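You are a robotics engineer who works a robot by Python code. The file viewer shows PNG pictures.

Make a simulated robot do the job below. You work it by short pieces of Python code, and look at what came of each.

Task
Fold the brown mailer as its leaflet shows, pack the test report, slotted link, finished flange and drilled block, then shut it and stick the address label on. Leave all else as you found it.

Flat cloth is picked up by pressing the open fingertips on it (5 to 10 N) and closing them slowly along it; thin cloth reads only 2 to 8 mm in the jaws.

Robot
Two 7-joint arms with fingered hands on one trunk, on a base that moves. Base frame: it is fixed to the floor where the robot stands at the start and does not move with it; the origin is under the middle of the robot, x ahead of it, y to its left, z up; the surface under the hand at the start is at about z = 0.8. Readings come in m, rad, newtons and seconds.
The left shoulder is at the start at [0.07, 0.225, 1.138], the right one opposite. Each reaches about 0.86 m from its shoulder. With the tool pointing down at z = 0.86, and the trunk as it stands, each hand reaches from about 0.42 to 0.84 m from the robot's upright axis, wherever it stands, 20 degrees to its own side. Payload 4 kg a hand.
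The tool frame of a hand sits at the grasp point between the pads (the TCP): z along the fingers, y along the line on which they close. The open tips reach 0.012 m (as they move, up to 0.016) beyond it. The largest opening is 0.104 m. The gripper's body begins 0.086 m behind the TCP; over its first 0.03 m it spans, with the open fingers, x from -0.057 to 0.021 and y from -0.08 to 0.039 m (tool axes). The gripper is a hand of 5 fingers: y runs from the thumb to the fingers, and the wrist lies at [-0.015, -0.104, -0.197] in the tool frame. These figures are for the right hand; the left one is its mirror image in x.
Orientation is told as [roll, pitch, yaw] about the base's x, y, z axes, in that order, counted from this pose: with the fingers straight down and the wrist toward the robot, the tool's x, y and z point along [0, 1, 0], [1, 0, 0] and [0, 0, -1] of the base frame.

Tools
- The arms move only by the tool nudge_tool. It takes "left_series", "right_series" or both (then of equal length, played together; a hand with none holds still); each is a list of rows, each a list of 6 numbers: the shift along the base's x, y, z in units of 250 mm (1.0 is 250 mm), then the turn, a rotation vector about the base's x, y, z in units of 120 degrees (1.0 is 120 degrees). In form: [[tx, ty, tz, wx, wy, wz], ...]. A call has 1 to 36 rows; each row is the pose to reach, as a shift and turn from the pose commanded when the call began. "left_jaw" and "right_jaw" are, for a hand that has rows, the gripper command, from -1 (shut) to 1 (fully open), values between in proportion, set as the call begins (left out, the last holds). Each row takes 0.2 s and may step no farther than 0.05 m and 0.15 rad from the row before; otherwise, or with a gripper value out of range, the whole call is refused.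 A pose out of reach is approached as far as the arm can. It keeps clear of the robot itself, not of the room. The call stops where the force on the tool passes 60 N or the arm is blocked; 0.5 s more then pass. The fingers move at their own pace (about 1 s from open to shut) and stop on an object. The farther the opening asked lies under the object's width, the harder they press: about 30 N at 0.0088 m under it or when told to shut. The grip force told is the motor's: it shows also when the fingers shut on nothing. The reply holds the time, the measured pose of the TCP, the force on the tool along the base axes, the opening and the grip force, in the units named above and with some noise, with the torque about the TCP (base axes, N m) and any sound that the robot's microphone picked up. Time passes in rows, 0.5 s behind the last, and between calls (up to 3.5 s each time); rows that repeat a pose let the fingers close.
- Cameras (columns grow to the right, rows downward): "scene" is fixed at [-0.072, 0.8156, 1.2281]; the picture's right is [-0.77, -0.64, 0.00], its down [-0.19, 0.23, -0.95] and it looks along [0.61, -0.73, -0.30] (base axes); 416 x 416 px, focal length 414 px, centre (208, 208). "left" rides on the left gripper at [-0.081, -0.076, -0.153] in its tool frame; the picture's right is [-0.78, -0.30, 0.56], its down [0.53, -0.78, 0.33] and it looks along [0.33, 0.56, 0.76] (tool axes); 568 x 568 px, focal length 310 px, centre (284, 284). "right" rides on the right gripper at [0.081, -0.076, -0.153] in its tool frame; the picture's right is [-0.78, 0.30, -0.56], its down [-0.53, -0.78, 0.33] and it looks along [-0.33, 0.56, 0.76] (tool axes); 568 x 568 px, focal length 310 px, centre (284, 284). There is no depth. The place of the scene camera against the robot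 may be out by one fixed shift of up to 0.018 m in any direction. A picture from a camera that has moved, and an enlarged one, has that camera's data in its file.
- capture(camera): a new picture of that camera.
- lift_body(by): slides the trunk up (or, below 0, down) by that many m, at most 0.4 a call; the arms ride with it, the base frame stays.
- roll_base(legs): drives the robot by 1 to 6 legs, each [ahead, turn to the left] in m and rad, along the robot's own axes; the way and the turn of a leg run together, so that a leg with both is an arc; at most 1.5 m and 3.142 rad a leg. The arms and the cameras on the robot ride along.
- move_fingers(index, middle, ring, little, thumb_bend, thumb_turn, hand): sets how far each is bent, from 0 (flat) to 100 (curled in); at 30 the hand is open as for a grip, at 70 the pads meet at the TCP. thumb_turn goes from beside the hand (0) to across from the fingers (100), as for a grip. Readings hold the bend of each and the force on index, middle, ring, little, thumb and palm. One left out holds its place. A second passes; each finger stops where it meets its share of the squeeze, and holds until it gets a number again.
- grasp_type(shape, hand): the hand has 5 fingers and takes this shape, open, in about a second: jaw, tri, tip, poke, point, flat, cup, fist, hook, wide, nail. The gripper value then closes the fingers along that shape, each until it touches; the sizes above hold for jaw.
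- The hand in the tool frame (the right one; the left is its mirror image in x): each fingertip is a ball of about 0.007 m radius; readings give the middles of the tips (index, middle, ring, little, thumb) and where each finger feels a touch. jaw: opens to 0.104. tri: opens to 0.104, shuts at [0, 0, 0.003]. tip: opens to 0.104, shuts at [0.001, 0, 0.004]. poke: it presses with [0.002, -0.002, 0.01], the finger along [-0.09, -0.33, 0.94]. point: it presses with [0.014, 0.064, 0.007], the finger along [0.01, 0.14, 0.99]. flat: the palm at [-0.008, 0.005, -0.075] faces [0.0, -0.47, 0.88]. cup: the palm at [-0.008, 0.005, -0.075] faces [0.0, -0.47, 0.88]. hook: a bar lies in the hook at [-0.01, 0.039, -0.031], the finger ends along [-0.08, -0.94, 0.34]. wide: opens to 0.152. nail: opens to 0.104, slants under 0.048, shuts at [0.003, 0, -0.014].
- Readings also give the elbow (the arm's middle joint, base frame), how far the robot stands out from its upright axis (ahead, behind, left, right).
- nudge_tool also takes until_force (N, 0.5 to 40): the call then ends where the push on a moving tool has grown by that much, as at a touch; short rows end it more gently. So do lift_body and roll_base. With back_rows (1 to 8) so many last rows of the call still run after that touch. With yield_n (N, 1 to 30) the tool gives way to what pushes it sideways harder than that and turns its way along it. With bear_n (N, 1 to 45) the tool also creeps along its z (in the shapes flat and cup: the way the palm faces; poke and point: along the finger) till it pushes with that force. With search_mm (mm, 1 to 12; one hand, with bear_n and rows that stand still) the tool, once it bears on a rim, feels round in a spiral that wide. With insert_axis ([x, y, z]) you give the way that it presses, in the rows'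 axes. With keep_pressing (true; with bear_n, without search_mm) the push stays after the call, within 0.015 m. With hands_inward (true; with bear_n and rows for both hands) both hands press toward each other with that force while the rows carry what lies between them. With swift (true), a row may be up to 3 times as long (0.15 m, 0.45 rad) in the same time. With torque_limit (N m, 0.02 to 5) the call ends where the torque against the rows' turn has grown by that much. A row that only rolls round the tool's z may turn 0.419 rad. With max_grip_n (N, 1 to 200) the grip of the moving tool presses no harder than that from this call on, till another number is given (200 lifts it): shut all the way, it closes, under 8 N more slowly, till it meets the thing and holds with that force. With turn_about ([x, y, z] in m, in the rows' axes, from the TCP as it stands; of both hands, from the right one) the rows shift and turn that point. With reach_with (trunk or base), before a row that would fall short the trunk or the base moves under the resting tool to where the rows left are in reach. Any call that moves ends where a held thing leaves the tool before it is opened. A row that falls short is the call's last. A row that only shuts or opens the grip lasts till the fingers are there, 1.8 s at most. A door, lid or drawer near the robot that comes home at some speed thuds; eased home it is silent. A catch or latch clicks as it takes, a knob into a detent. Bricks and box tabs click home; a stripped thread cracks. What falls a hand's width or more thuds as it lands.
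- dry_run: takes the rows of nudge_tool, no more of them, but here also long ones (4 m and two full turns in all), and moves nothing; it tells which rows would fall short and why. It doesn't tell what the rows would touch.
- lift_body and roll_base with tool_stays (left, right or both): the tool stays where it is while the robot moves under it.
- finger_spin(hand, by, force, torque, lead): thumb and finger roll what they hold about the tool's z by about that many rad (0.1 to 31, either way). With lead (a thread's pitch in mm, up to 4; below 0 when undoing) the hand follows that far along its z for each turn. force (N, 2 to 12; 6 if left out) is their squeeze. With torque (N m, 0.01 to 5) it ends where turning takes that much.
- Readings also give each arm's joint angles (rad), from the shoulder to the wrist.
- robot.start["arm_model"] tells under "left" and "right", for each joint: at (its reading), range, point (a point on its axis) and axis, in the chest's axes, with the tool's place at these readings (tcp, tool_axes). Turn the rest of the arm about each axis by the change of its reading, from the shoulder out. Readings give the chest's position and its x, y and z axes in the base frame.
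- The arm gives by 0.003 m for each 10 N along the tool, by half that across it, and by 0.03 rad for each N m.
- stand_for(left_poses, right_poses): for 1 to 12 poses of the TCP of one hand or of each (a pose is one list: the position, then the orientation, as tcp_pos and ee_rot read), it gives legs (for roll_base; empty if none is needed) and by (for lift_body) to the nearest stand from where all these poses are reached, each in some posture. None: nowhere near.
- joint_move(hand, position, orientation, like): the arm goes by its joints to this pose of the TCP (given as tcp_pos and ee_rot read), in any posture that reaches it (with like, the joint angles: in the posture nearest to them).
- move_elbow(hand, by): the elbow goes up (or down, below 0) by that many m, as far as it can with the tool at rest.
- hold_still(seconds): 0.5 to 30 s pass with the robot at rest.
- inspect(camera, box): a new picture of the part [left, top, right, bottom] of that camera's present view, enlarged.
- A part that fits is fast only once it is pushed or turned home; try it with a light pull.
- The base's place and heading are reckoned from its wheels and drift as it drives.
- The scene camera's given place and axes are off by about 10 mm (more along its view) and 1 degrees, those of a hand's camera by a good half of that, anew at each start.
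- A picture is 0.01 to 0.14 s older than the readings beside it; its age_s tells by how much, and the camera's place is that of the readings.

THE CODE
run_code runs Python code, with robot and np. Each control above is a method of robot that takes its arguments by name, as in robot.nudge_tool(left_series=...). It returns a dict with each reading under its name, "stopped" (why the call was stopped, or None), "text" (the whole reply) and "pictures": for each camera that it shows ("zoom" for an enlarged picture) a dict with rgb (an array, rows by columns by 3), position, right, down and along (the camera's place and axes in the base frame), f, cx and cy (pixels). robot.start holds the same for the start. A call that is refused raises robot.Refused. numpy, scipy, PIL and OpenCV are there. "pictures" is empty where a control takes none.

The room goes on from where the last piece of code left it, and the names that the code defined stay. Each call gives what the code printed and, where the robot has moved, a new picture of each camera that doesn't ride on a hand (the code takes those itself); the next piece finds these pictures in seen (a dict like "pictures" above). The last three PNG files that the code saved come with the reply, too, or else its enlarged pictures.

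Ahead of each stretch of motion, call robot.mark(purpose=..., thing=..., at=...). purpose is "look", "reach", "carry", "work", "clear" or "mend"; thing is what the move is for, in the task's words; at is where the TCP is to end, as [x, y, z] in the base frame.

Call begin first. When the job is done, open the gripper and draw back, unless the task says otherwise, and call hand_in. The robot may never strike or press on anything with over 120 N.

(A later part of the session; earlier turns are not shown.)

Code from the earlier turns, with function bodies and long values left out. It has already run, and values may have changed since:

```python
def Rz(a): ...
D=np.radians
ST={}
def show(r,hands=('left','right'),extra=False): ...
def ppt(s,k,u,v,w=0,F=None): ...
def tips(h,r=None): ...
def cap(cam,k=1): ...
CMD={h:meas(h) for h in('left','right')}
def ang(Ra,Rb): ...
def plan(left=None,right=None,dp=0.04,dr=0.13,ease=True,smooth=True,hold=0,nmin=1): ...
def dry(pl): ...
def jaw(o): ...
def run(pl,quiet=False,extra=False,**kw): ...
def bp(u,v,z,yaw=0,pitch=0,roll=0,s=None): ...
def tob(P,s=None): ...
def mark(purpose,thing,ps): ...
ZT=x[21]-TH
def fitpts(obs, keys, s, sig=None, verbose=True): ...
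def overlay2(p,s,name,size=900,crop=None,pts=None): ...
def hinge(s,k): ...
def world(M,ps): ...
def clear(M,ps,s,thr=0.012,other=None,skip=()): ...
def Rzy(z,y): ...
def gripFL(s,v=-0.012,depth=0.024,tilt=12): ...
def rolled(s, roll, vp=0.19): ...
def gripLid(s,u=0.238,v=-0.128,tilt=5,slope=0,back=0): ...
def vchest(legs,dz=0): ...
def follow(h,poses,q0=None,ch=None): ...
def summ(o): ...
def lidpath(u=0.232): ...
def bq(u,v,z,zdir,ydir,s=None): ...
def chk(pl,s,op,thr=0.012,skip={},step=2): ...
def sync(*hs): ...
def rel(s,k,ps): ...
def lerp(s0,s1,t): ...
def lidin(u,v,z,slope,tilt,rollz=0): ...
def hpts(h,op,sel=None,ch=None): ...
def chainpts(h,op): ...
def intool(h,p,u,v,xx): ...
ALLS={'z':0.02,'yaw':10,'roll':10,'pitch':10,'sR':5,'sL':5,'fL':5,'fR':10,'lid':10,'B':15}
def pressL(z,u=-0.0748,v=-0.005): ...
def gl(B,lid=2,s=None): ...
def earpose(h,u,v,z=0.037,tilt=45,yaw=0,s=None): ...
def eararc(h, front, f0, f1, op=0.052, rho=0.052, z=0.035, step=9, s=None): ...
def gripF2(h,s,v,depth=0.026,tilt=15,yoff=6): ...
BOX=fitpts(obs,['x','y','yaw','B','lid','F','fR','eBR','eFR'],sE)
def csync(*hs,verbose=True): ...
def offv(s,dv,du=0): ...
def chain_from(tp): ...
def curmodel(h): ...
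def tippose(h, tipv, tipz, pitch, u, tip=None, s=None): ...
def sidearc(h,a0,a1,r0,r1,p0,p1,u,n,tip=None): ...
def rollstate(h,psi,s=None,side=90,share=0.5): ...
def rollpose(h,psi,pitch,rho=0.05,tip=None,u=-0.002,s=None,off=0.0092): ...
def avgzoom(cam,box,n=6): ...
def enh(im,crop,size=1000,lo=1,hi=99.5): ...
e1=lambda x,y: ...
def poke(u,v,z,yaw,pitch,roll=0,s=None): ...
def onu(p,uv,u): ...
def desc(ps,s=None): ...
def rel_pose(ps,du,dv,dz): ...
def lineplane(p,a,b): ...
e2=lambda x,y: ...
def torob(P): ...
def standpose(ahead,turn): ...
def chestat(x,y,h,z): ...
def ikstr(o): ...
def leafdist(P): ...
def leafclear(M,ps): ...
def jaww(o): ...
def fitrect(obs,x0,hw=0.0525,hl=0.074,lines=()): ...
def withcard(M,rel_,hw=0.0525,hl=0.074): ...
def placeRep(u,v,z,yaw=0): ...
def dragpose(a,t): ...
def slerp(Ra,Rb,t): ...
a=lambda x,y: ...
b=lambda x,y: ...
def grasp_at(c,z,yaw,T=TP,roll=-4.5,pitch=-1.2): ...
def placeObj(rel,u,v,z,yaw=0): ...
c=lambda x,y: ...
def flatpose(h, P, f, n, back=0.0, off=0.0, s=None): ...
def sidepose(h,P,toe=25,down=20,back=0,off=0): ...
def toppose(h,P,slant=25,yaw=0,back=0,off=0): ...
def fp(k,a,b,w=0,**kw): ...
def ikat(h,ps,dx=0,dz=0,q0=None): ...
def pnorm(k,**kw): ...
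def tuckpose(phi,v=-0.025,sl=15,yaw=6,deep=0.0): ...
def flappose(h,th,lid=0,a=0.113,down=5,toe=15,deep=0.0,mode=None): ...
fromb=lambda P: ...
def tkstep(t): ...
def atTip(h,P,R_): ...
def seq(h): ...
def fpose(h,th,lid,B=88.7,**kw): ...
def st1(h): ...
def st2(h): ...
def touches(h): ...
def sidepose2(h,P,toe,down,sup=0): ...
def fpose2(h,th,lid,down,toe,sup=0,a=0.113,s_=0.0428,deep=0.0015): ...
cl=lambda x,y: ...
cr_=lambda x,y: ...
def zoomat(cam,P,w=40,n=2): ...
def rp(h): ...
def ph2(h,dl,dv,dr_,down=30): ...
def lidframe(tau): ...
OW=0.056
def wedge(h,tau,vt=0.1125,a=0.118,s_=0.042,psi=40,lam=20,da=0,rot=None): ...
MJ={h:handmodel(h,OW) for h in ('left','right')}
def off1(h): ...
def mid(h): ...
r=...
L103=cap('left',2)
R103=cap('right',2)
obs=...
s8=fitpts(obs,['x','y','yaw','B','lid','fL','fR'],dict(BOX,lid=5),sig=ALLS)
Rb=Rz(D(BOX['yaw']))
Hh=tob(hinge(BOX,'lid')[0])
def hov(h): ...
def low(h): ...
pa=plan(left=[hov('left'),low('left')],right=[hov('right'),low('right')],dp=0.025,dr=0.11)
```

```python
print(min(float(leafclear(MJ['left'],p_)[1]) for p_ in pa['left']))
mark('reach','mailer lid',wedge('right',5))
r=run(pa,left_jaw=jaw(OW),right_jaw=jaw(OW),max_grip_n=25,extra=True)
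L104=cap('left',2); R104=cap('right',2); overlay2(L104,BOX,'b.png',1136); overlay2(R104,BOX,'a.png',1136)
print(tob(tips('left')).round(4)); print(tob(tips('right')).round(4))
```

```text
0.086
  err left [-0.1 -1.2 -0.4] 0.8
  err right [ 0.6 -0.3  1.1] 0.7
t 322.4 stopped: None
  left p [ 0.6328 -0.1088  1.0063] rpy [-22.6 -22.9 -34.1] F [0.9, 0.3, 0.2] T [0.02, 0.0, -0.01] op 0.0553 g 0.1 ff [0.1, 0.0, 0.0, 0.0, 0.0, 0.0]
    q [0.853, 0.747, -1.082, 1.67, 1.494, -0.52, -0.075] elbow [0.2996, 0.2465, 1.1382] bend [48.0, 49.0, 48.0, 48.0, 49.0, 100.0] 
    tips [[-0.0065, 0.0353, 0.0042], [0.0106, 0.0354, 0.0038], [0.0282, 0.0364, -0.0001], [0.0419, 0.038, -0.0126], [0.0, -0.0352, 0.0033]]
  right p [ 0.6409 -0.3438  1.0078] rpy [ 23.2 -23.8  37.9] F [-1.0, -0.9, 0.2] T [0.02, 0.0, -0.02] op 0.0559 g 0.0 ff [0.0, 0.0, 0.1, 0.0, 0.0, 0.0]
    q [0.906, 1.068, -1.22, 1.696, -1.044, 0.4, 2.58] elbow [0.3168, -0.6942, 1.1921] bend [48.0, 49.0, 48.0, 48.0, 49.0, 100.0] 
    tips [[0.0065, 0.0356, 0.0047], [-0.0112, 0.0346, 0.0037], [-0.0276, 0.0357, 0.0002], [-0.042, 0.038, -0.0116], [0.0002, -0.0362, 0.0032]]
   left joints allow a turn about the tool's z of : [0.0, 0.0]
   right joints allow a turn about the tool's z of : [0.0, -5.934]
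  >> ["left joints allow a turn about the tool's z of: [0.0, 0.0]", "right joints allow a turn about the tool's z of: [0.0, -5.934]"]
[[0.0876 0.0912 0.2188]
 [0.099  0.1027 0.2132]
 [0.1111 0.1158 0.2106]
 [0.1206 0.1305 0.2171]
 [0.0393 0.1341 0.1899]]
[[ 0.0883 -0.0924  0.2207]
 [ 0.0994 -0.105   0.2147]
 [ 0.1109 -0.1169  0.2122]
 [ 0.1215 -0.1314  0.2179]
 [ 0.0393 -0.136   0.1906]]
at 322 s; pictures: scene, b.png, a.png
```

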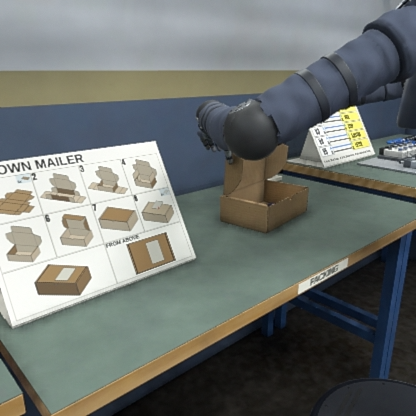

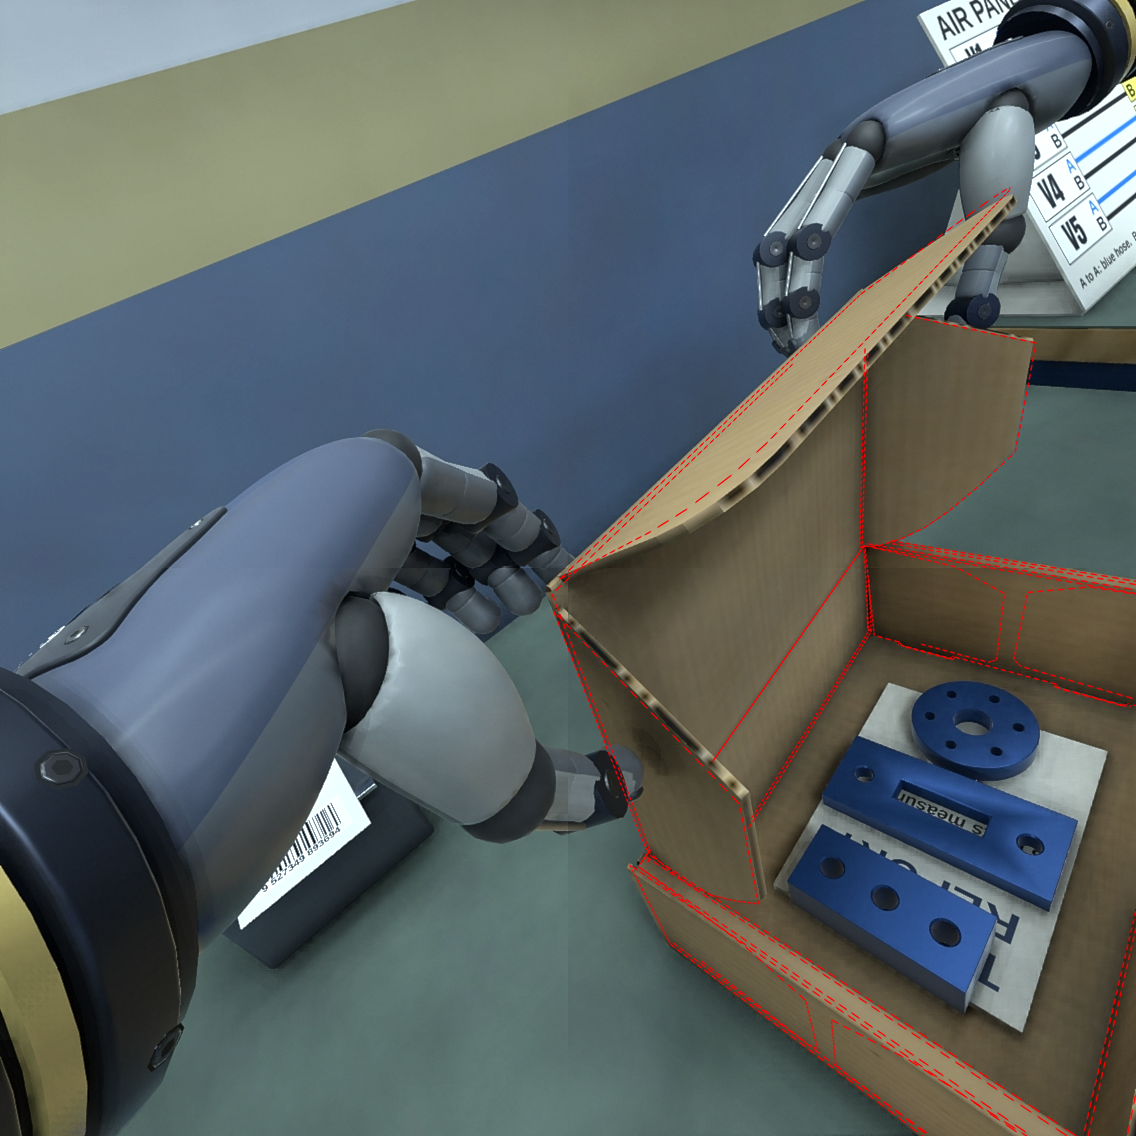

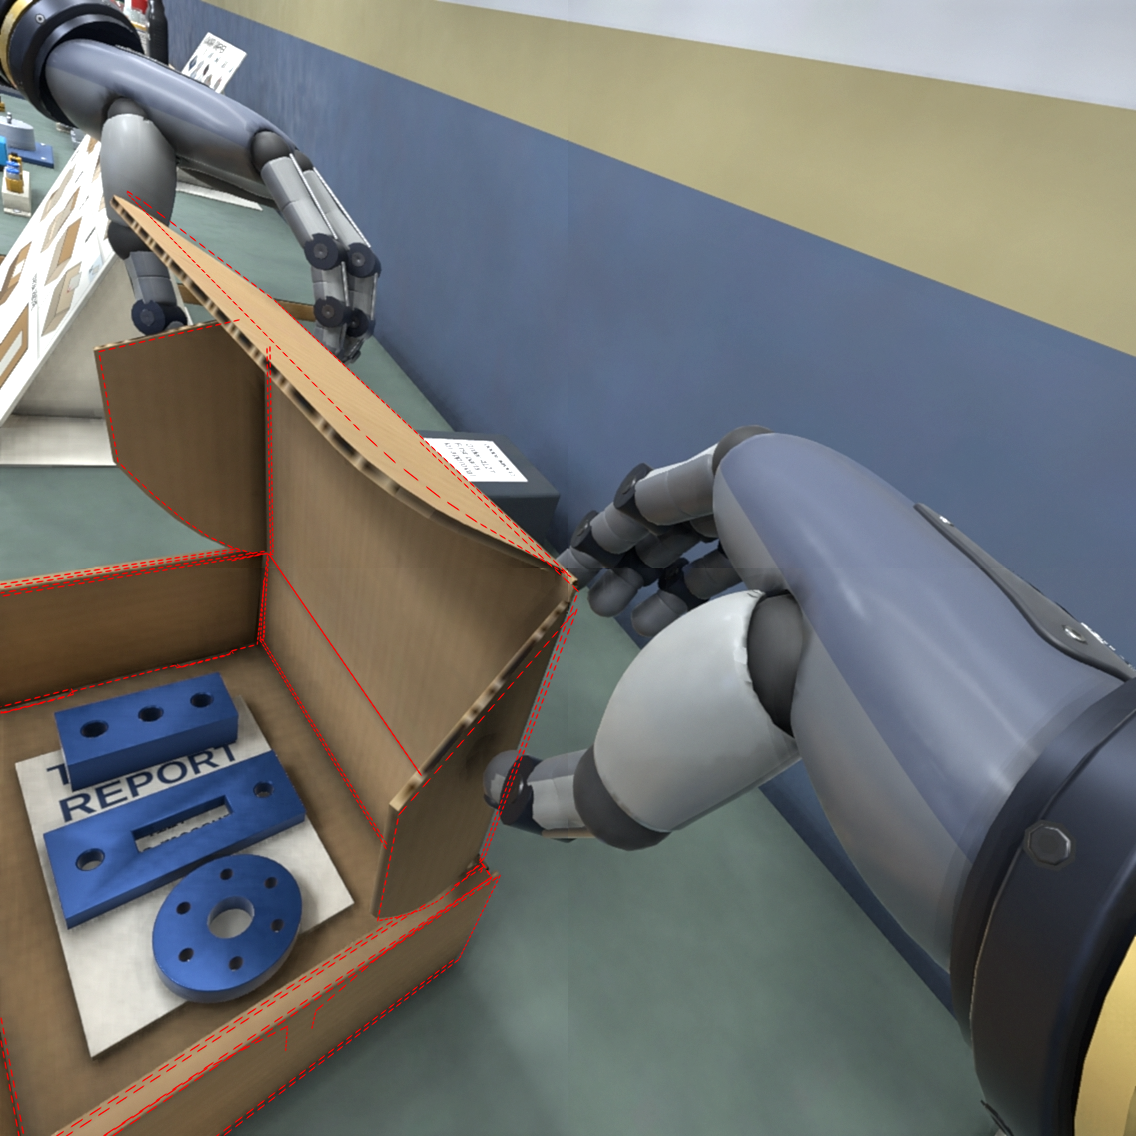

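```python
def wd(h,tau,dr_=0.0,vt=0.113): return wedge(h,tau,vt=vt,da=-dr_)
WW={h:[wedge(h,4,vt=0.122,s_=0.038,da=0.002),wd(h,5.5,-0.001),wd(h,14,0),wd(h,23,0.0005),wd(h,32,0.001)] for h in ('left','right')}
pa=plan(left=WW['left'],right=WW['right'],dp=0.011,dr=0.06); dry(pa)
mark('work','mailer lid',wd('right',58))
r=run(pa,extra=True)
s4=dict(BOX,lid=31,fL=95,fR=95,tk=56)
L105=cap('left',2); R105=cap('right',2); overlay2(L105,s4,'b.png',1136); overlay2(R105,s4,'a.png',1136)
print(touches('left'),touches('right'))
```

```text
every row is in reach
left fingertips at the last pose, as now bent (base frame): [[0.582, -0.158, 0.998], [0.595, -0.146, 0.998], [0.606, -0.133, 1.002], [0.611, -0.118, 1.012], [0.552, -0.116, 0.95]]
right fingertips at the last pose, as now bent (base frame): [[0.587, -0.297, 0.999], [0.601, -0.307, 0.998], [0.613, -0.319, 1.002], [0.619, -0.334, 1.012], [0.56, -0.34, 0.949]]
  err left [ 1.5 -0.4  0.8] 0.8
  err right [ 1.9 -0.2 -0.3] 0.5
t 325.3 stopped: None
  left p [ 0.5695 -0.1331  0.9773] rpy [  0.2 -43.8 -47.2] F [0.4, 0.2, 2.0] T [0.0, 0.02, 0.01] op 0.0497 g 0.9 ff [1.4, 0.0, 0.1, 0.0, 1.2, 0.0]
    q [0.417, 0.775, -0.944, 1.92, 0.757, -0.119, 0.021] elbow [0.2129, 0.2477, 1.0762] bend [50.0, 52.0, 55.0, 55.0, 51.0, 100.0] 
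    tips [[-0.0064, 0.0324, 0.004], [0.0107, 0.0313, 0.0052], [0.0278, 0.0271, -0.0002], [0.0433, 0.0288, -0.0121], [0.0002, -0.0329, 0.0036]]
  right p [ 0.5758 -0.3227  0.9762] rpy [  0.1 -44.5  51.3] F [-0.5, -1.2, 1.5] T [-0.05, -0.01, 0.03] op 0.0574 g 0.1 ff [0.4, 0.1, 0.0, 0.1, 1.4, 0.0]
    q [0.061, 0.918, -0.513, 1.93, -0.99, 0.229, 1.773] elbow [0.2055, -0.6765, 1.0879] bend [48.0, 49.0, 48.0, 48.0, 46.0, 99.0] 
    tips [[0.0065, 0.0356, 0.0047], [-0.0112, 0.0346, 0.0037], [-0.0276, 0.0357, 0.0002], [-0.042, 0.038, -0.0116], [0.0012, -0.036, 0.0039]]
   left_touch : [[-0.0091, 0.0292, 0.0036], None, None, None, [-0.0036, -0.0294, 0.0067]]
   right_touch : [[0.0115, 0.0293, 0.0041], None, None, None, [0.0054, -0.0319, 0.007]]
   left joints allow a turn about the tool's z of : [4.712, -0.873]
   right joints allow a turn about the tool's z of : [2.967, -4.363]
  >> ["left joints allow a turn about the tool's z of: [4.712, -0.873]", "right joints allow a turn about the tool's z of: [2.967, -4.363]"]
{'idx': [0.0099, 0.0708, 0.195], 'thumb': [-0.0123, 0.1046, 0.1522]} {'idx': [0.0083, -0.0696, 0.1939], 'thumb': [-0.0141, -0.1053, 0.149]}
at 325 s; pictures: scene, b.png, a.png
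```

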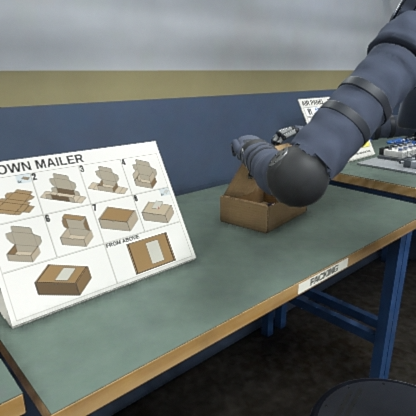

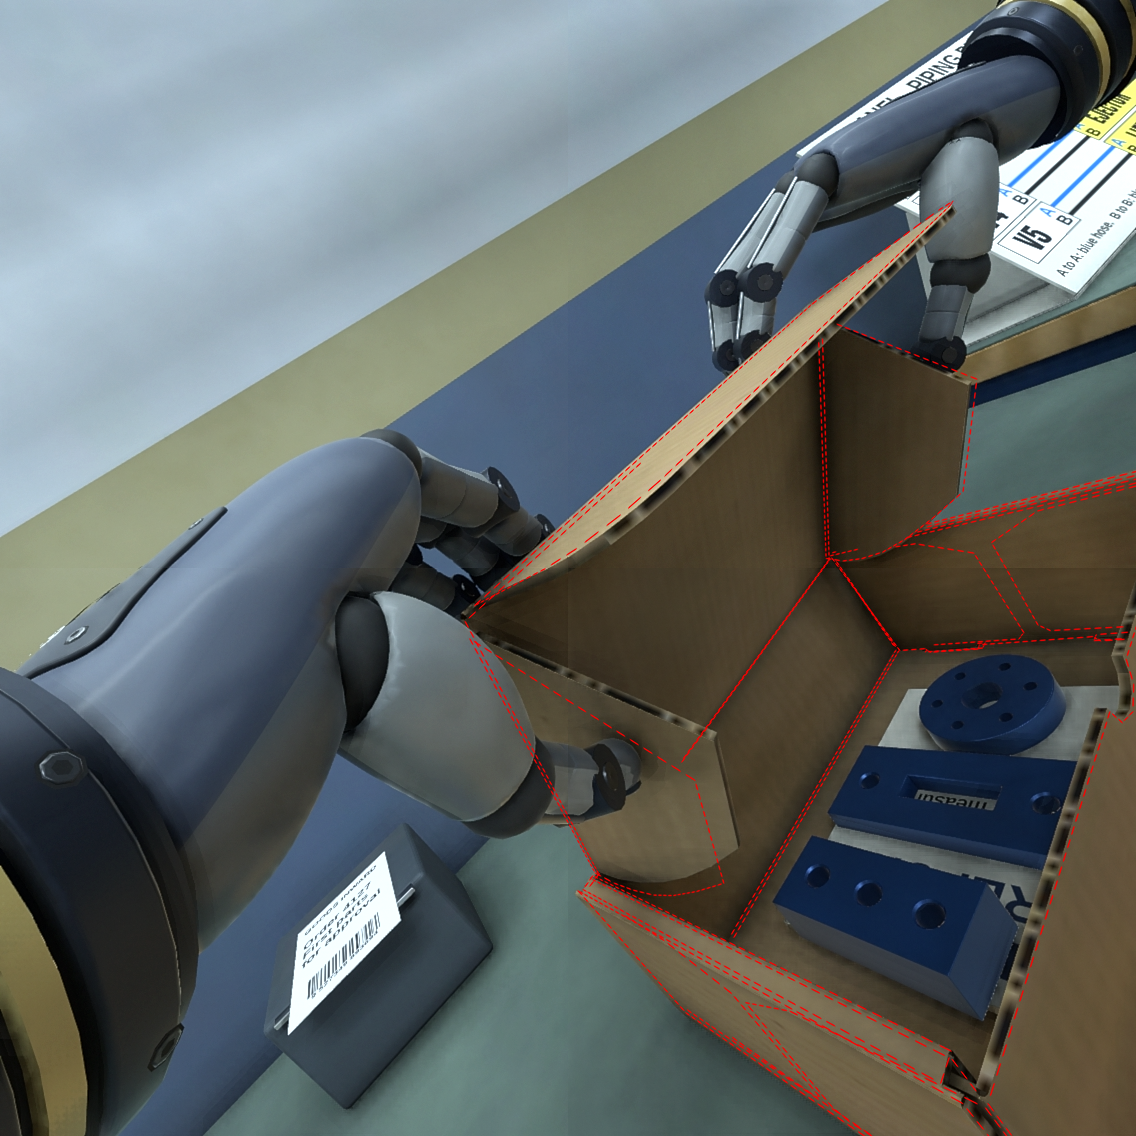

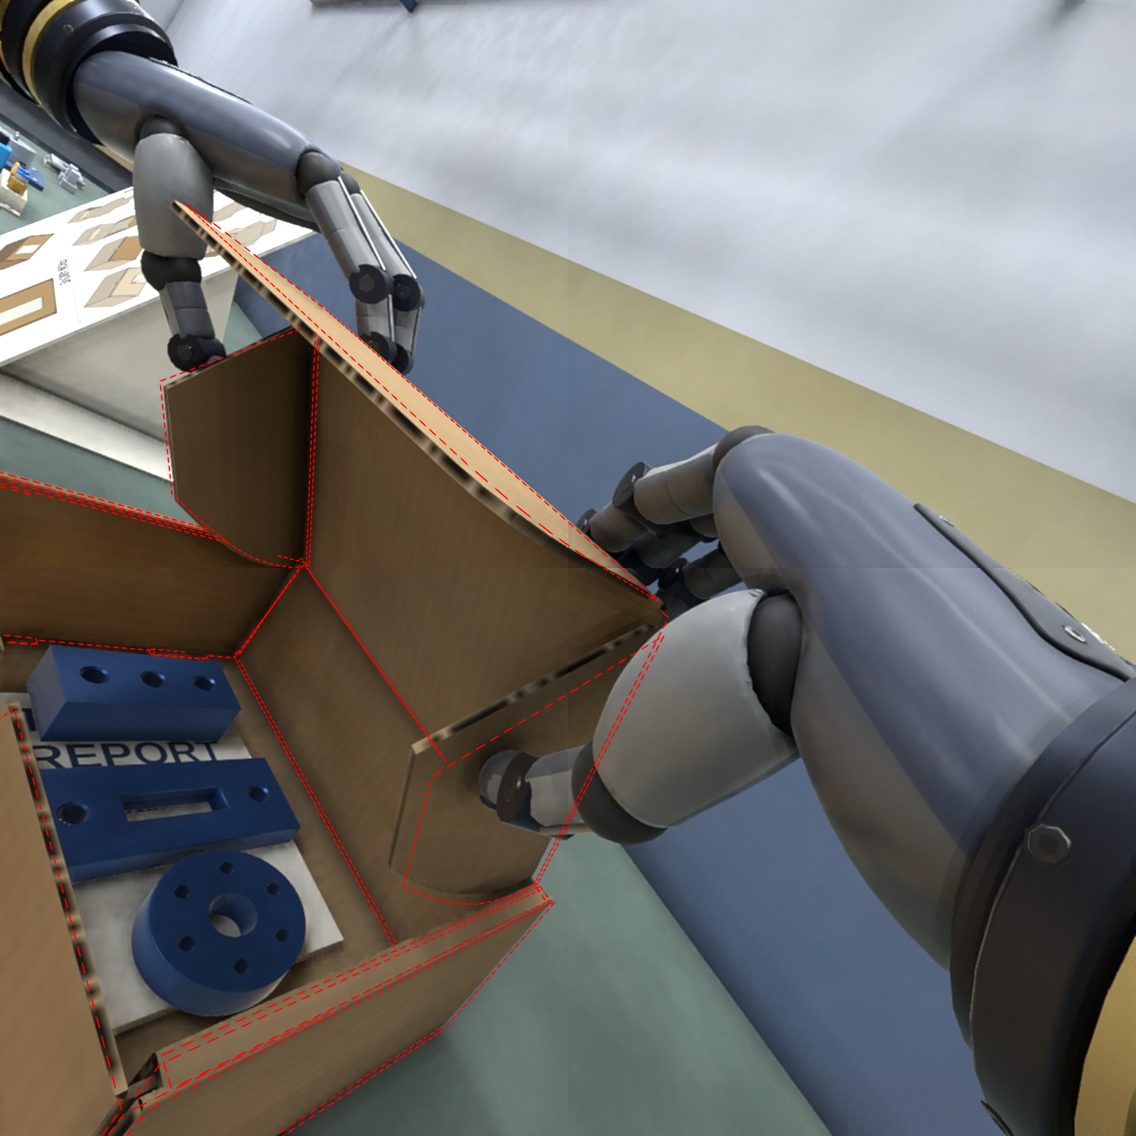

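```python
WW={h:[wd(h,39,0.001,0.1165),wd(h,48,0.001,0.1175),wd(h,57,0.001,0.1175)] for h in ('left','right')}
pa=plan(left=WW['left'],right=WW['right'],dp=0.012,dr=0.065); dry(pa)
r=run(pa,extra=True)
s4=dict(BOX,lid=56,fL=96,fR=96,tk=56)
L106=cap('left',2); R106=cap('right',2); overlay2(L106,s4,'b.png',1136); overlay2(R106,s4,'a.png',1136)
print(touches('left'),touches('right'))
```

```text
every row is in reach
left fingertips at the last pose, as now bent (base frame): [[0.538, -0.153, 0.958], [0.549, -0.141, 0.962], [0.556, -0.125, 0.966], [0.558, -0.11, 0.978], [0.531, -0.113, 0.906]]
right fingertips at the last pose, as now bent (base frame): [[0.543, -0.302, 0.96], [0.555, -0.313, 0.965], [0.565, -0.325, 0.973], [0.567, -0.34, 0.985], [0.539, -0.344, 0.902]]
  err left [-0.1 -0.8  0.5] 0.7
  err right [ 0.8  0.5 -0.2] 0.5
t 327.7 stopped: None
  left p [ 0.5339 -0.13    0.9348] rpy [ 35.2 -55.9 -74.6] F [-0.1, 1.6, 0.1] T [0.01, 0.07, 0.04] op 0.0515 g 0.8 ff [1.2, 0.0, 0.0, 0.0, 1.3, 0.0]
    q [0.197, 0.726, -0.958, 1.758, 0.483, 0.414, -0.229] elbow [0.1672, 0.2338, 1.0465] bend [49.0, 51.0, 55.0, 56.0, 50.0, 100.0] 
    tips [[-0.0062, 0.034, 0.0042], [0.0107, 0.0322, 0.0048], [0.0278, 0.0271, -0.0002], [0.0431, 0.0282, -0.0116], [0.0001, -0.0353, 0.0036]]
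  right p [ 0.541  -0.3276  0.9341] rpy [-35.4 -56.   79.1] F [0.9, -2.0, 1.2] T [-0.03, 0.01, 0.01] op 0.0558 g 0.0 ff [0.7, 0.0, 0.0, 0.1, 0.9, 0.2]
    q [-0.274, 0.4, -0.054, 1.759, -0.859, 0.738, 0.904] elbow [0.1005, -0.563, 0.9959] bend [49.0, 49.0, 48.0, 48.0, 49.0, 100.0] 
    tips [[0.0065, 0.0356, 0.0047], [-0.0112, 0.0346, 0.0037], [-0.0276, 0.0357, 0.0002], [-0.042, 0.038, -0.0116], [-0.0003, -0.0363, 0.0024]]
   left_touch : [[-0.009, 0.0291, 0.0032], None, None, None, [-0.0038, -0.0303, 0.0063]]
   right_touch : [[0.0103, 0.0293, 0.0038], None, None, None, [0.0047, -0.0323, 0.0061]]
   left joints allow a turn about the tool's z of : [1.92, -1.222]
   right joints allow a turn about the tool's z of : [1.92, -3.142]
  >> ["left joints allow a turn about the tool's z of: [1.92, -1.222]", "right joints allow a turn about the tool's z of: [1.92, -3.142]"]
{'idx': [-0.0342, 0.0753, 0.1546], 'thumb': [-0.0363, 0.1095, 0.1057]} {'idx': [-0.0341, -0.0743, 0.1534], 'thumb': [-0.0362, -0.1103, 0.1031]}
at 328 s; pictures: scene, b.png, a.png
```

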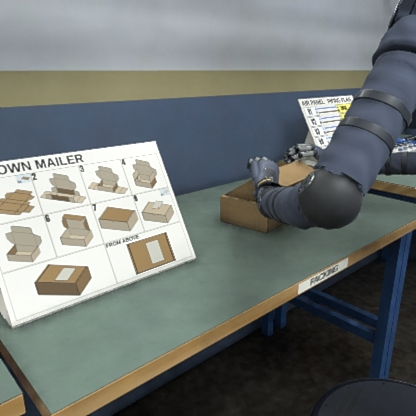

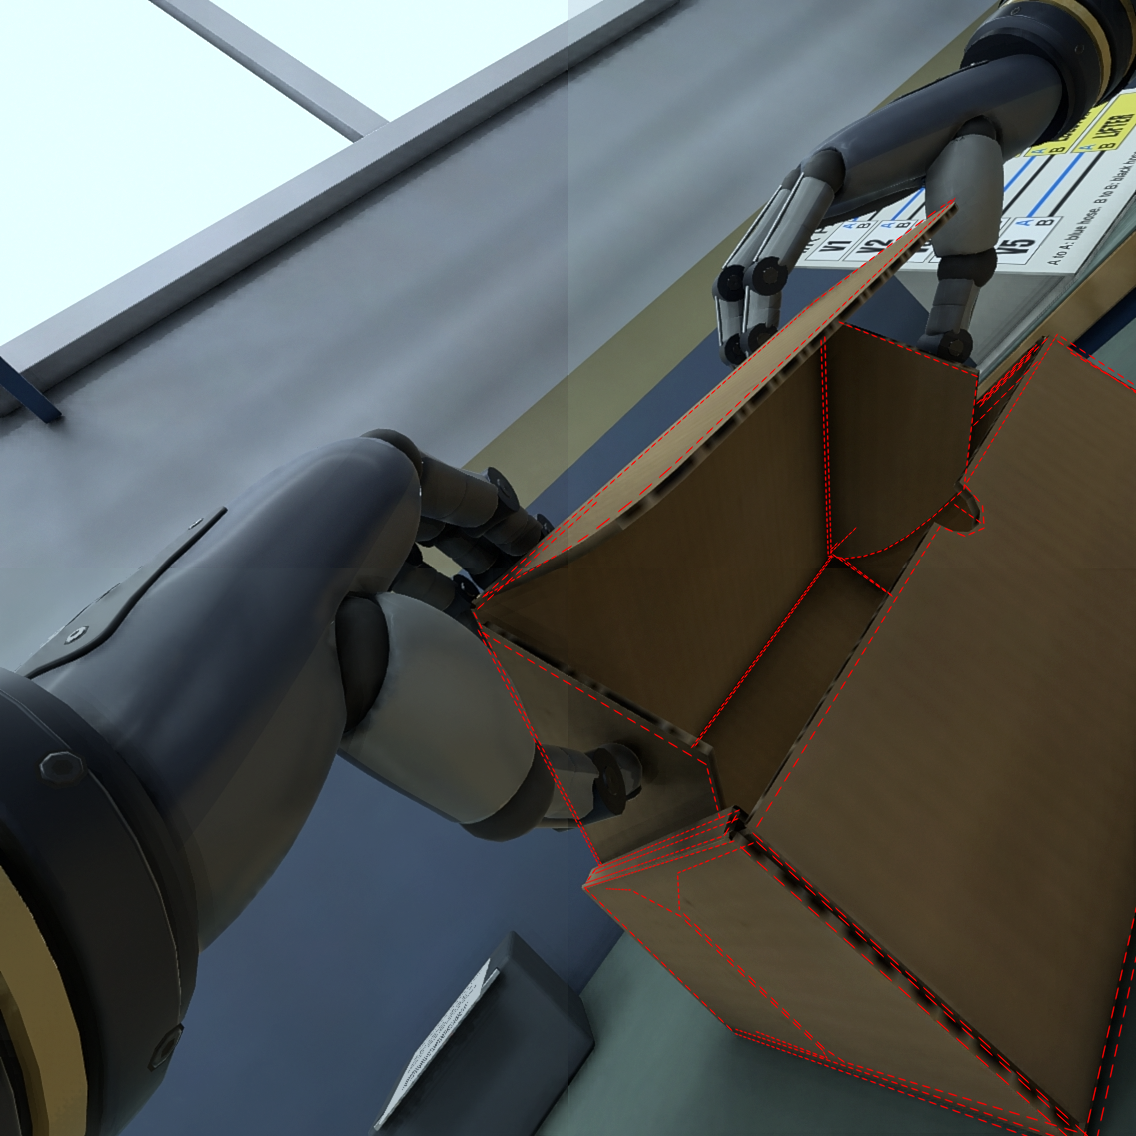

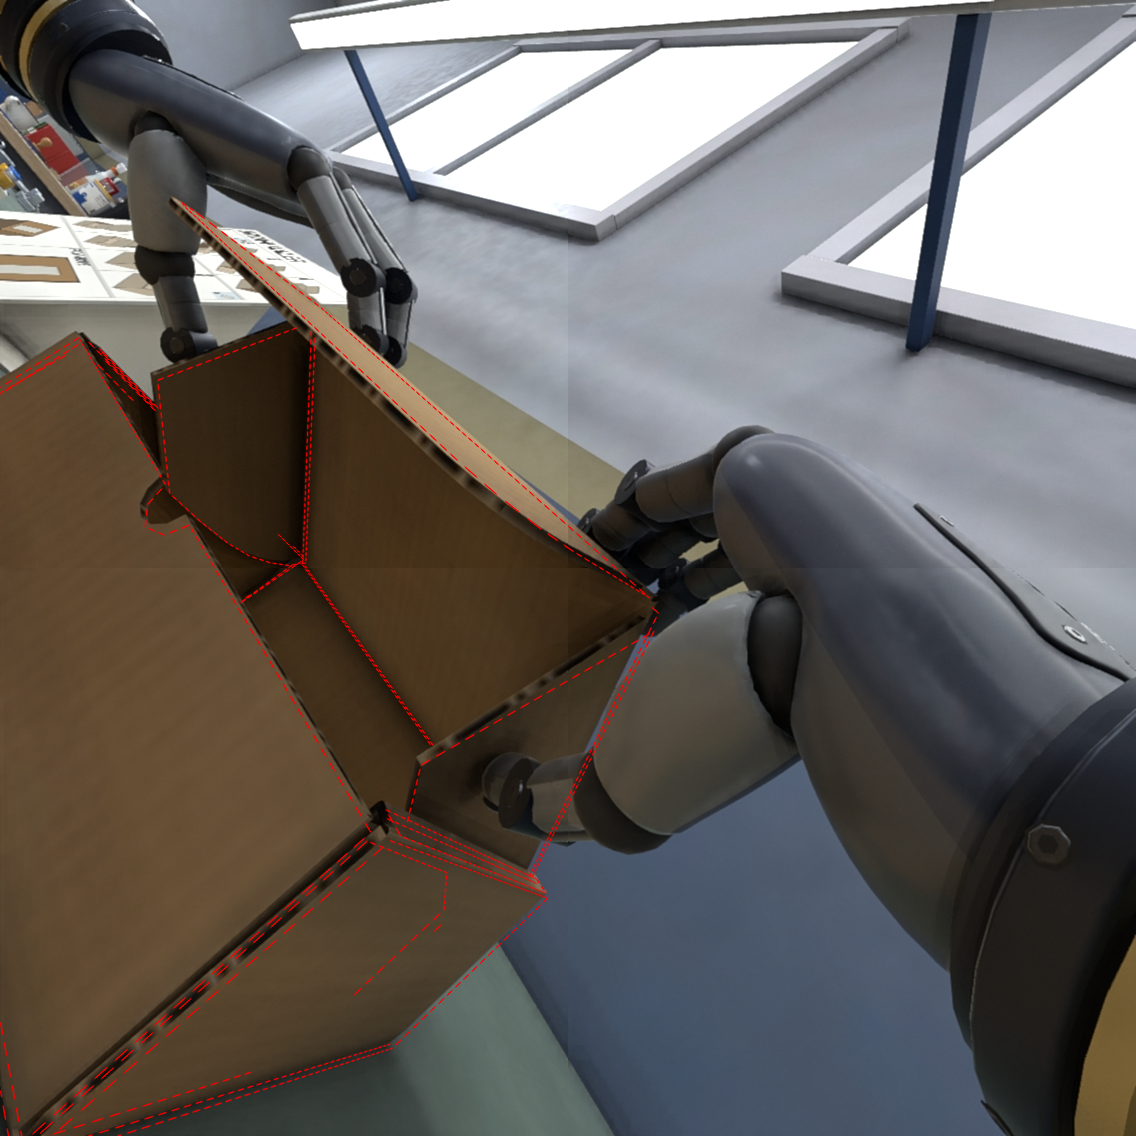

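```python
BOX.update(lid=56,fL=90,fR=90,tk=57)
TL=np.array(ST['left_fingertips']); TR=np.array(ST['right_fingertips'])
IXL=np.array([-0.0063,0.0345,0.004]); THR=np.array([0.0,-0.0357,0.003])
iL0=tob(CMD['left'][0]+CMD['left'][1]@IXL); q=iL0-Hh; A_,S_=lidframe(57); print(iL0,q@A_,q@S_)
def RLf(pf_,lam):
    z=np.array([np.sin(D(pf_))*np.cos(D(lam)),-np.sin(D(lam)),-np.cos(D(pf_))*np.cos(D(lam))]); y=np.array([0,-1.,0]); y-=z*(y@z); y/=np.linalg.norm(y); return Rb@np.c_[np.cross(y,z),y,z]
RL1=RLf(38,14); aI,sI=q@A_,q@S_
def lidx(tau,R_=None,v=None,ds=0):
    R_=RL1 if R_ is None else R_; A_,S_=lidframe(tau); P=Hh+aI*A_+(sI+ds)*S_+[0,(iL0[1]+0.003) if v is None else v,0]; return fromb(P)-R_@IXL,R_
print('left turn',np.degrees(ang(RL1,CMD['left'][1])))
RR1=bp(0,0,0,22,45)[1]
def tkpt(tau,phi,r_=0.055,w=0.009):
    A_,S_=lidframe(tau); c_=Hh+0.1544*A_; d_=A_*np.cos(D(phi))+S_*np.sin(D(phi)); n_=A_*np.sin(D(phi))-S_*np.cos(D(phi)); return c_+r_*d_+w*n_
def thr(P,R_=None): R_=RR1 if R_ is None else R_; return fromb(P)-R_@THR,R_
print([tkpt(57,p_).round(4) for p_ in (57,80,104)],tkpt(57,104,0.0713,0.0015))
R0=CMD['right'][1]; t0=tob(CMD['right'][0]+R0@THR)
WR=[thr(t0+[-0.004,-0.016,0.018],slerp(R0,RR1,0.05)),thr(np.array([-0.085,-0.128,0.158]),slerp(R0,RR1,0.4)),thr(np.array([-0.112,-0.06,0.172]),slerp(R0,RR1,0.85)),thr(tkpt(57,57,w=0.018)+[0,-0.004,0])]
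WL=[lidx(57,slerp(CMD['left'][1],RL1,t),iL0[1]+0.003*t) for t in (0.33,0.66,1)]
pl=plan(left=WL,right=WR,dp=0.025,dr=0.10)
MJ2={'left':curmodel('left'),'right':curmodel('right')}
chk(pl,BOX,MJ2,0.008,step=1,skip={'left':('lid',)}); dry(pl)
for tau in (70,80,91): print(tau,clear(MJ2['left'],lidx(tau),dict(BOX,lid=tau-0.5,tk=95),0.014,skip=('lid','tk')))
for ph_ in (80,104): print(ph_,clear(MJ2['right'],thr(tkpt(57,ph_)),dict(BOX,tk=ph_),0.014,other=(MJ2['left'],lidx(57))))
```

```text
[-0.0311  0.0745  0.1591] 0.13512914821690267 -0.007573549077303281
left turn 48.95403906519122
[array([-0.1053,  0.    ,  0.1491]), array([-0.0954,  0.    ,  0.1291]), array([-0.0778,  0.    ,  0.1141])] [-0.076   0.      0.0963]
   left 0 fL:thumbtip -2, tk:idx2 3
   left 1 fL:thumbtip 3, tk:idx2 4
   left 2 fL:thumbtip 7, tk:idx2 4
   left 3 tk:idx2 4
   left 4 tk:idx2 4
   left 5 tk:idx2 4
   left 6 tk:idx2 4
   left 7 tk:idx2 3
   left 8 tk:idx2 3
   left 9 tk:idx2 3
   left 10 tk:idx2 3, hands:mid1-idxtip 37
left 11 rows ('margin 0.52 err 0.0000 step 0.16', array([ 0.23,  0.75, -0.99,  1.77,  0.47,  0.38, -0.2 ]), array([ 1.32,  0.87, -1.92,  1.99,  0.56, -0.13, -0.15]))
   right 0 lid:idxtip 5, fR:thumbtip 6
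   right 10 hands:idxtip-mid1 37
right 11 rows ('margin 0.15 err 0.0000 step 0.24', array([-0.29,  0.44, -0.05,  1.79, -0.83,  0.71,  0.92]), array([-0.19,  0.54, -0.78,  2.3 , -0.85, -0.69,  1.06]))
every row is in reach
left fingertips at the last pose, as now bent (base frame): [[0.538, -0.151, 0.959], [0.551, -0.148, 0.97], [0.563, -0.142, 0.982], [0.567, -0.14, 1.001], [0.55, -0.083, 0.951]]
right fingertips at the last pose, as now bent (base frame): [[0.507, -0.208, 1.007], [0.514, -0.224, 1.007], [0.519, -0.24, 1.011], [0.518, -0.256, 1.02], [0.463, -0.234, 0.957]]
70 
80 
91 
80 lid:idxtip 6, tk:thumbtip 0, hands:idx2-mid1 31
104 lid:idxtip 1, tk:thumbtip 1, hands:idx2-mid1 32
at 328 s; pictures: scene
```

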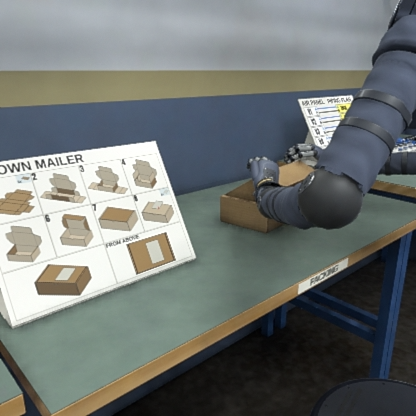

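```python
RR1=bp(0,0,0,18,52)[1]
WR=[thr(t0+[-0.004,-0.016,0.018],slerp(R0,RR1,0.05)),thr(np.array([-0.085,-0.128,0.158]),slerp(R0,RR1,0.4)),thr(np.array([-0.114,-0.06,0.170]),slerp(R0,RR1,0.85)),thr(tkpt(57,57,w=0.017)+[0,-0.003,0])]
pl=plan(left=WL,right=WR,dp=0.025,dr=0.10)
chk(pl,BOX,MJ2,0.008,step=1,skip={'left':('lid','tk')}); dry({'left':pl['left']+[lidx(57),lidx(70)],'right':pl['right']+[thr(tkpt(57,104)),thr(tkpt(57,104)+[-0.004,0,-0.01])]})
mark('reach','mailer tuck flap',WR[-1])
r=run(pl,extra=True)
L107=cap('left',2); R107=cap('right',2); overlay2(L107,BOX,'b.png',1136); overlay2(R107,BOX,'a.png',1136)
print(touches('left'),touches('right'))
```

```text
left 0 fL:thumbtip -2
   left 1 fL:thumbtip 3
   left 2 fL:thumbtip 7
left 11 rows ('margin 0.52 err 0.0000 step 0.16', array([ 0.23,  0.75, -0.99,  1.77,  0.47,  0.38, -0.2 ]), array([ 1.32,  0.87, -1.92,  1.99,  0.56, -0.13, -0.15]))
   right 0 lid:idxtip 5, fR:thumbtip 6
   right 10 tk:thumbtip 7
right 11 rows ('margin 0.20 err 0.0000 step 0.16', array([-0.29,  0.44, -0.05,  1.79, -0.83,  0.71,  0.92]), array([-0.44,  0.27, -0.56,  2.23, -1.15, -0.38,  1.11]))
every row is in reach
left fingertips at the last pose, as now bent (base frame): [[0.523, -0.151, 0.933], [0.536, -0.149, 0.943], [0.548, -0.143, 0.956], [0.552, -0.141, 0.974], [0.535, -0.084, 0.924]]
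right fingertips at the last pose, as now bent (base frame): [[0.53, -0.209, 0.96], [0.535, -0.225, 0.96], [0.539, -0.242, 0.963], [0.536, -0.258, 0.972], [0.49, -0.23, 0.904]]
  err left [0.7 0.2 0.7] 0.7
  err right [ 0.  -0.4  0.8] 0.9
t 330.4 stopped: None
  left p [ 0.545  -0.1163  0.96  ] rpy [ 39.5 -11.2 -96.9] F [0.8, 0.1, 1.2] T [-0.1, 0.02, 0.05] op 0.0563 g 0.1 ff [1.7, 0.0, 0.0, 0.0, 0.1, 0.0]
    q [1.314, 0.874, -1.925, 1.993, 0.457, -0.122, -0.047] elbow [0.3179, 0.2796, 1.2314] bend [48.0, 49.0, 49.0, 48.0, 48.0, 100.0] 
    tips [[-0.0058, 0.0349, 0.0035], [0.0115, 0.0347, 0.0039], [0.0277, 0.035, 0.0003], [0.0431, 0.0373, -0.0121], [0.0004, -0.0357, 0.0031]]
  right p [ 0.4813 -0.2278  0.987 ] rpy [ -0.3 -52.7  20.5] F [0.6, -0.3, -0.3] T [-0.01, 0.01, -0.01] op 0.0558 g 0.0 ff [0.0, 0.0, 0.0, 0.0, 0.0, 0.0]
    q [-0.49, 0.18, -0.487, 2.224, -1.094, -0.265, 0.993] elbow [0.0212, -0.4849, 0.9995] bend [48.0, 49.0, 48.0, 48.0, 50.0, 100.0] 
    tips [[0.0065, 0.0356, 0.0047], [-0.0112, 0.0346, 0.0037], [-0.0276, 0.0357, 0.0002], [-0.042, 0.038, -0.0116], [-0.0003, -0.0363, 0.0024]]
   left_touch : [[-0.0111, 0.0355, 0.0077], None, None, None, None]
   left joints allow a turn about the tool's z of : [0.524, -1.745]
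   right joints allow a turn about the tool's z of : [0.175, -4.014]
  >> ["left joints allow a turn about the tool's z of: [0.524, -1.745]", "right joints allow a turn about the tool's z of: [0.175, -4.014]"]
{'idx': [-0.032, 0.0757, 0.1543]} {}
at 330 s; pictures: scene, b.png, a.png
```

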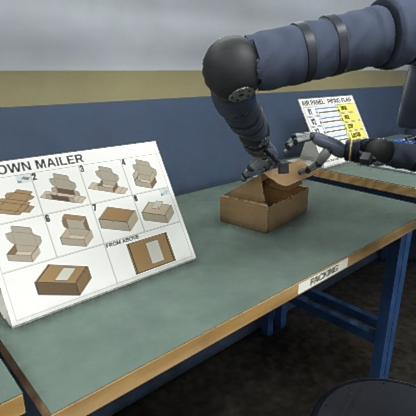

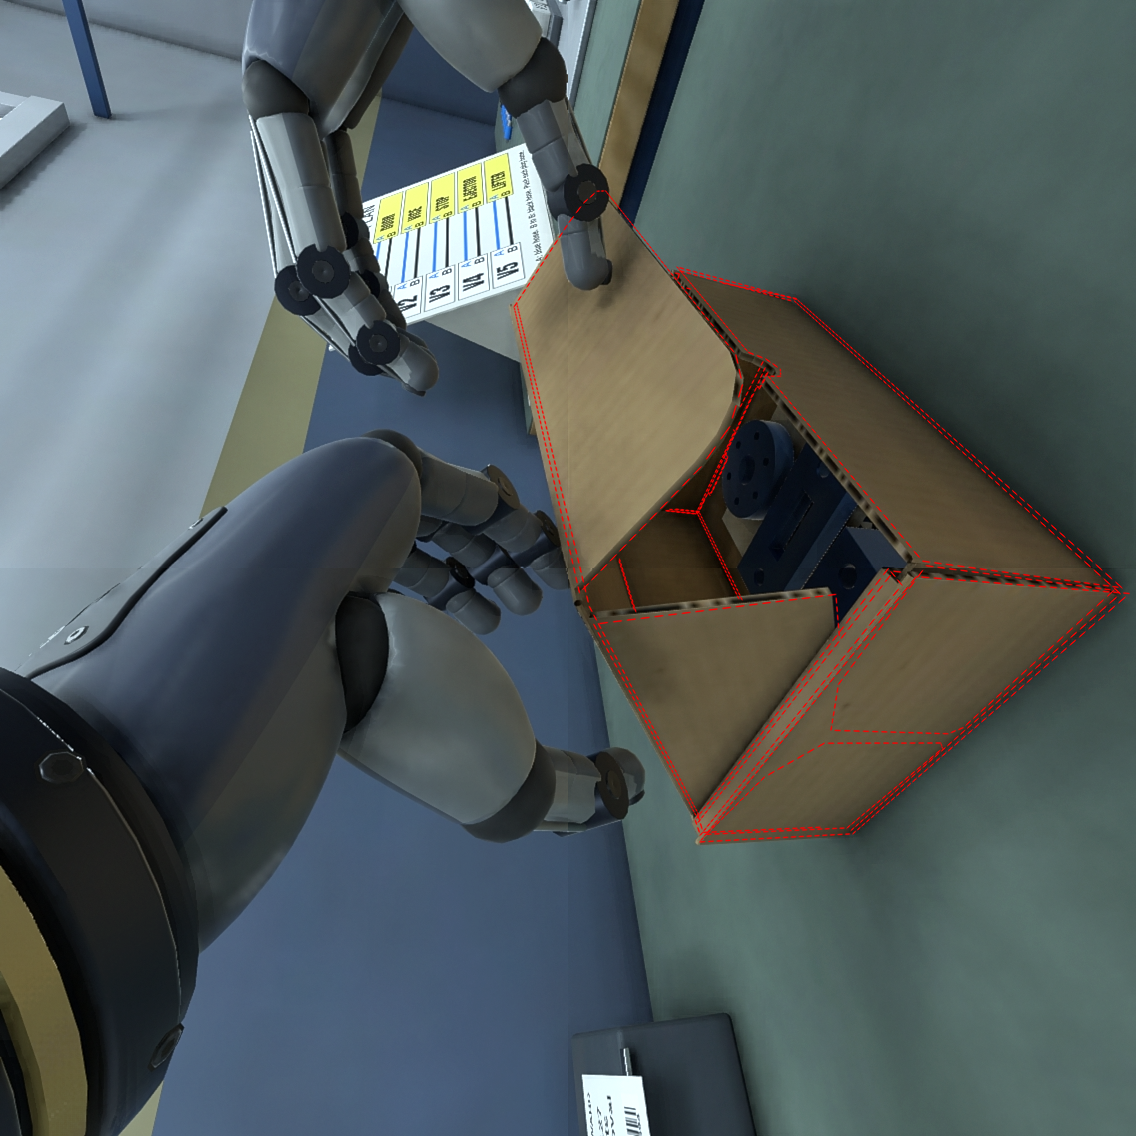

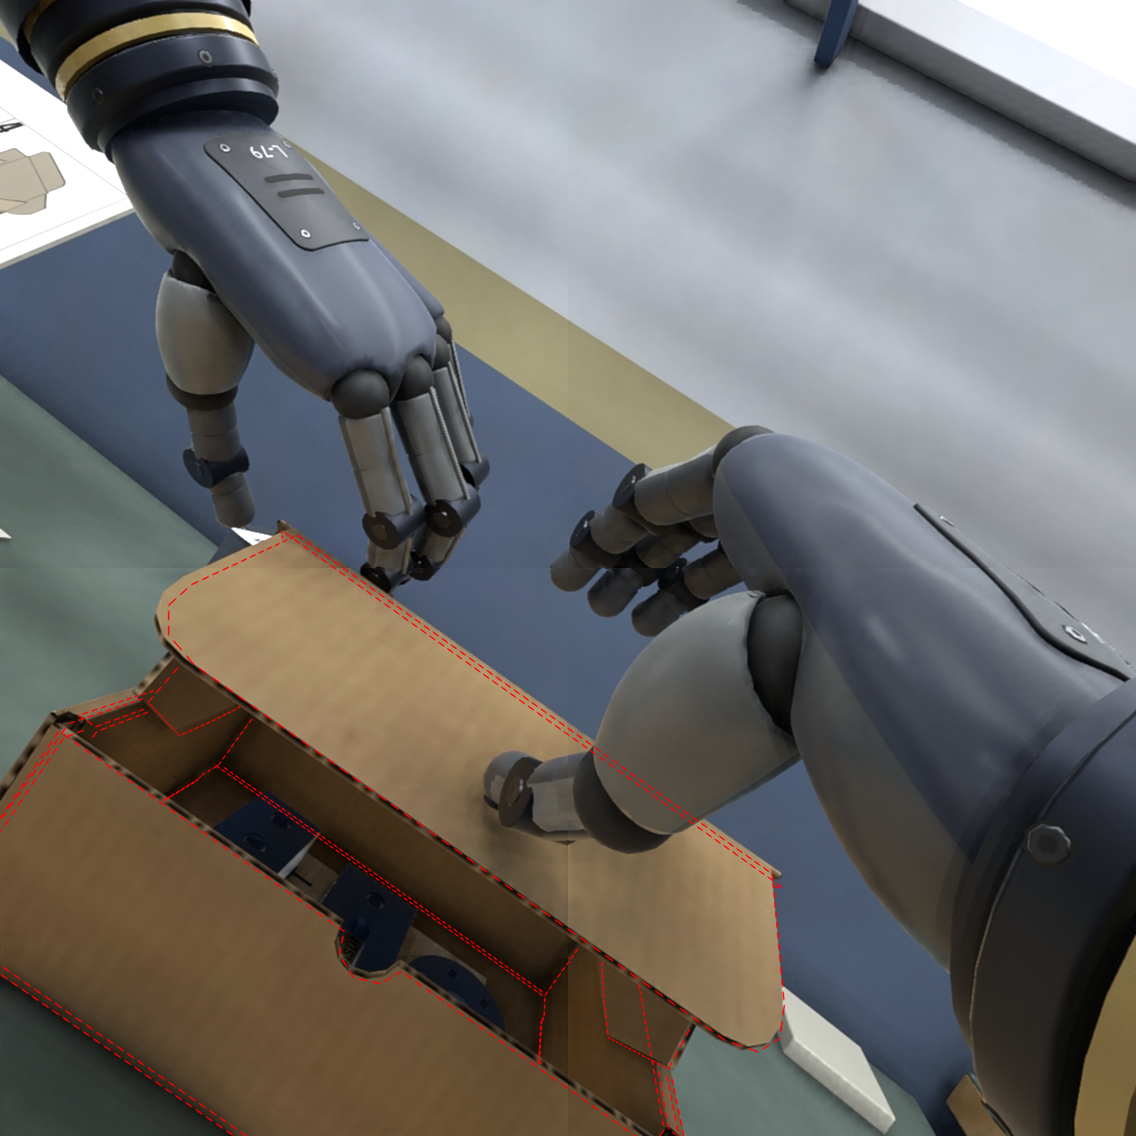

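```python
W=[thr(tkpt(57,p_,0.055,w_)+[0,-0.003,0]) for p_,w_ in ((62,0.010),(75,0.009),(90,0.008),(103,0.0075))]
pl=plan(right=W,dp=0.008)
mark('work','mailer tuck flap',W[-1])
r=run(pl,extra=True); show(r,('left',))
s4=dict(BOX,tk=102)
L108=cap('left',2); R108=cap('right',2); overlay2(L108,s4,'b.png',1136); overlay2(R108,s4,'a.png',1136)
print(touches('left'),touches('right'))
```

```text
err right [ 0.3 -0.1  0.4] 0.6
t 332.7 stopped: None
  right p [ 0.5129 -0.2265  0.9444] rpy [ -0.3 -52.5  19.9] F [-1.1, -0.3, 1.4] T [-0.05, 0.16, 0.02] op 0.0563 g 0.2 ff [0.0, 0.0, 0.0, 0.0, 2.7, 0.0]
    q [-0.459, 0.033, -0.358, 2.044, -1.185, -0.075, 1.054] elbow [0.0282, -0.4422, 0.9923] bend [48.0, 49.0, 48.0, 48.0, 49.0, 100.0] 
    tips [[0.0065, 0.0356, 0.0047], [-0.0112, 0.0346, 0.0037], [-0.0276, 0.0357, 0.0002], [-0.042, 0.038, -0.0116], [-0.001, -0.0358, 0.0033]]
   right_touch : [None, None, None, None, [-0.0066, -0.0384, 0.0113]]
   right joints allow a turn about the tool's z of : [0.0, -5.061]
  >> ["right joints allow a turn about the tool's z of: [0.0, -5.061]"]
t 332.7 stopped: None
  left p [ 0.5446 -0.1164  0.96  ] rpy [ 39.5 -11.2 -97. ] F [-0.3, -0.1, 0.4] T [-0.01, 0.03, 0.02] op 0.0559 g 0.1 ff [0.0, 0.0, 0.1, 0.0, 0.1, 0.0]
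   right_touch : [None, None, None, None, [-0.0066, -0.0384, 0.0113]]
   right joints allow a turn about the tool's z of : [0.0, -5.061]
{} {'thumb': [-0.0699, -0.0079, 0.1072]}
at 333 s; pictures: scene, b.png, a.png
```

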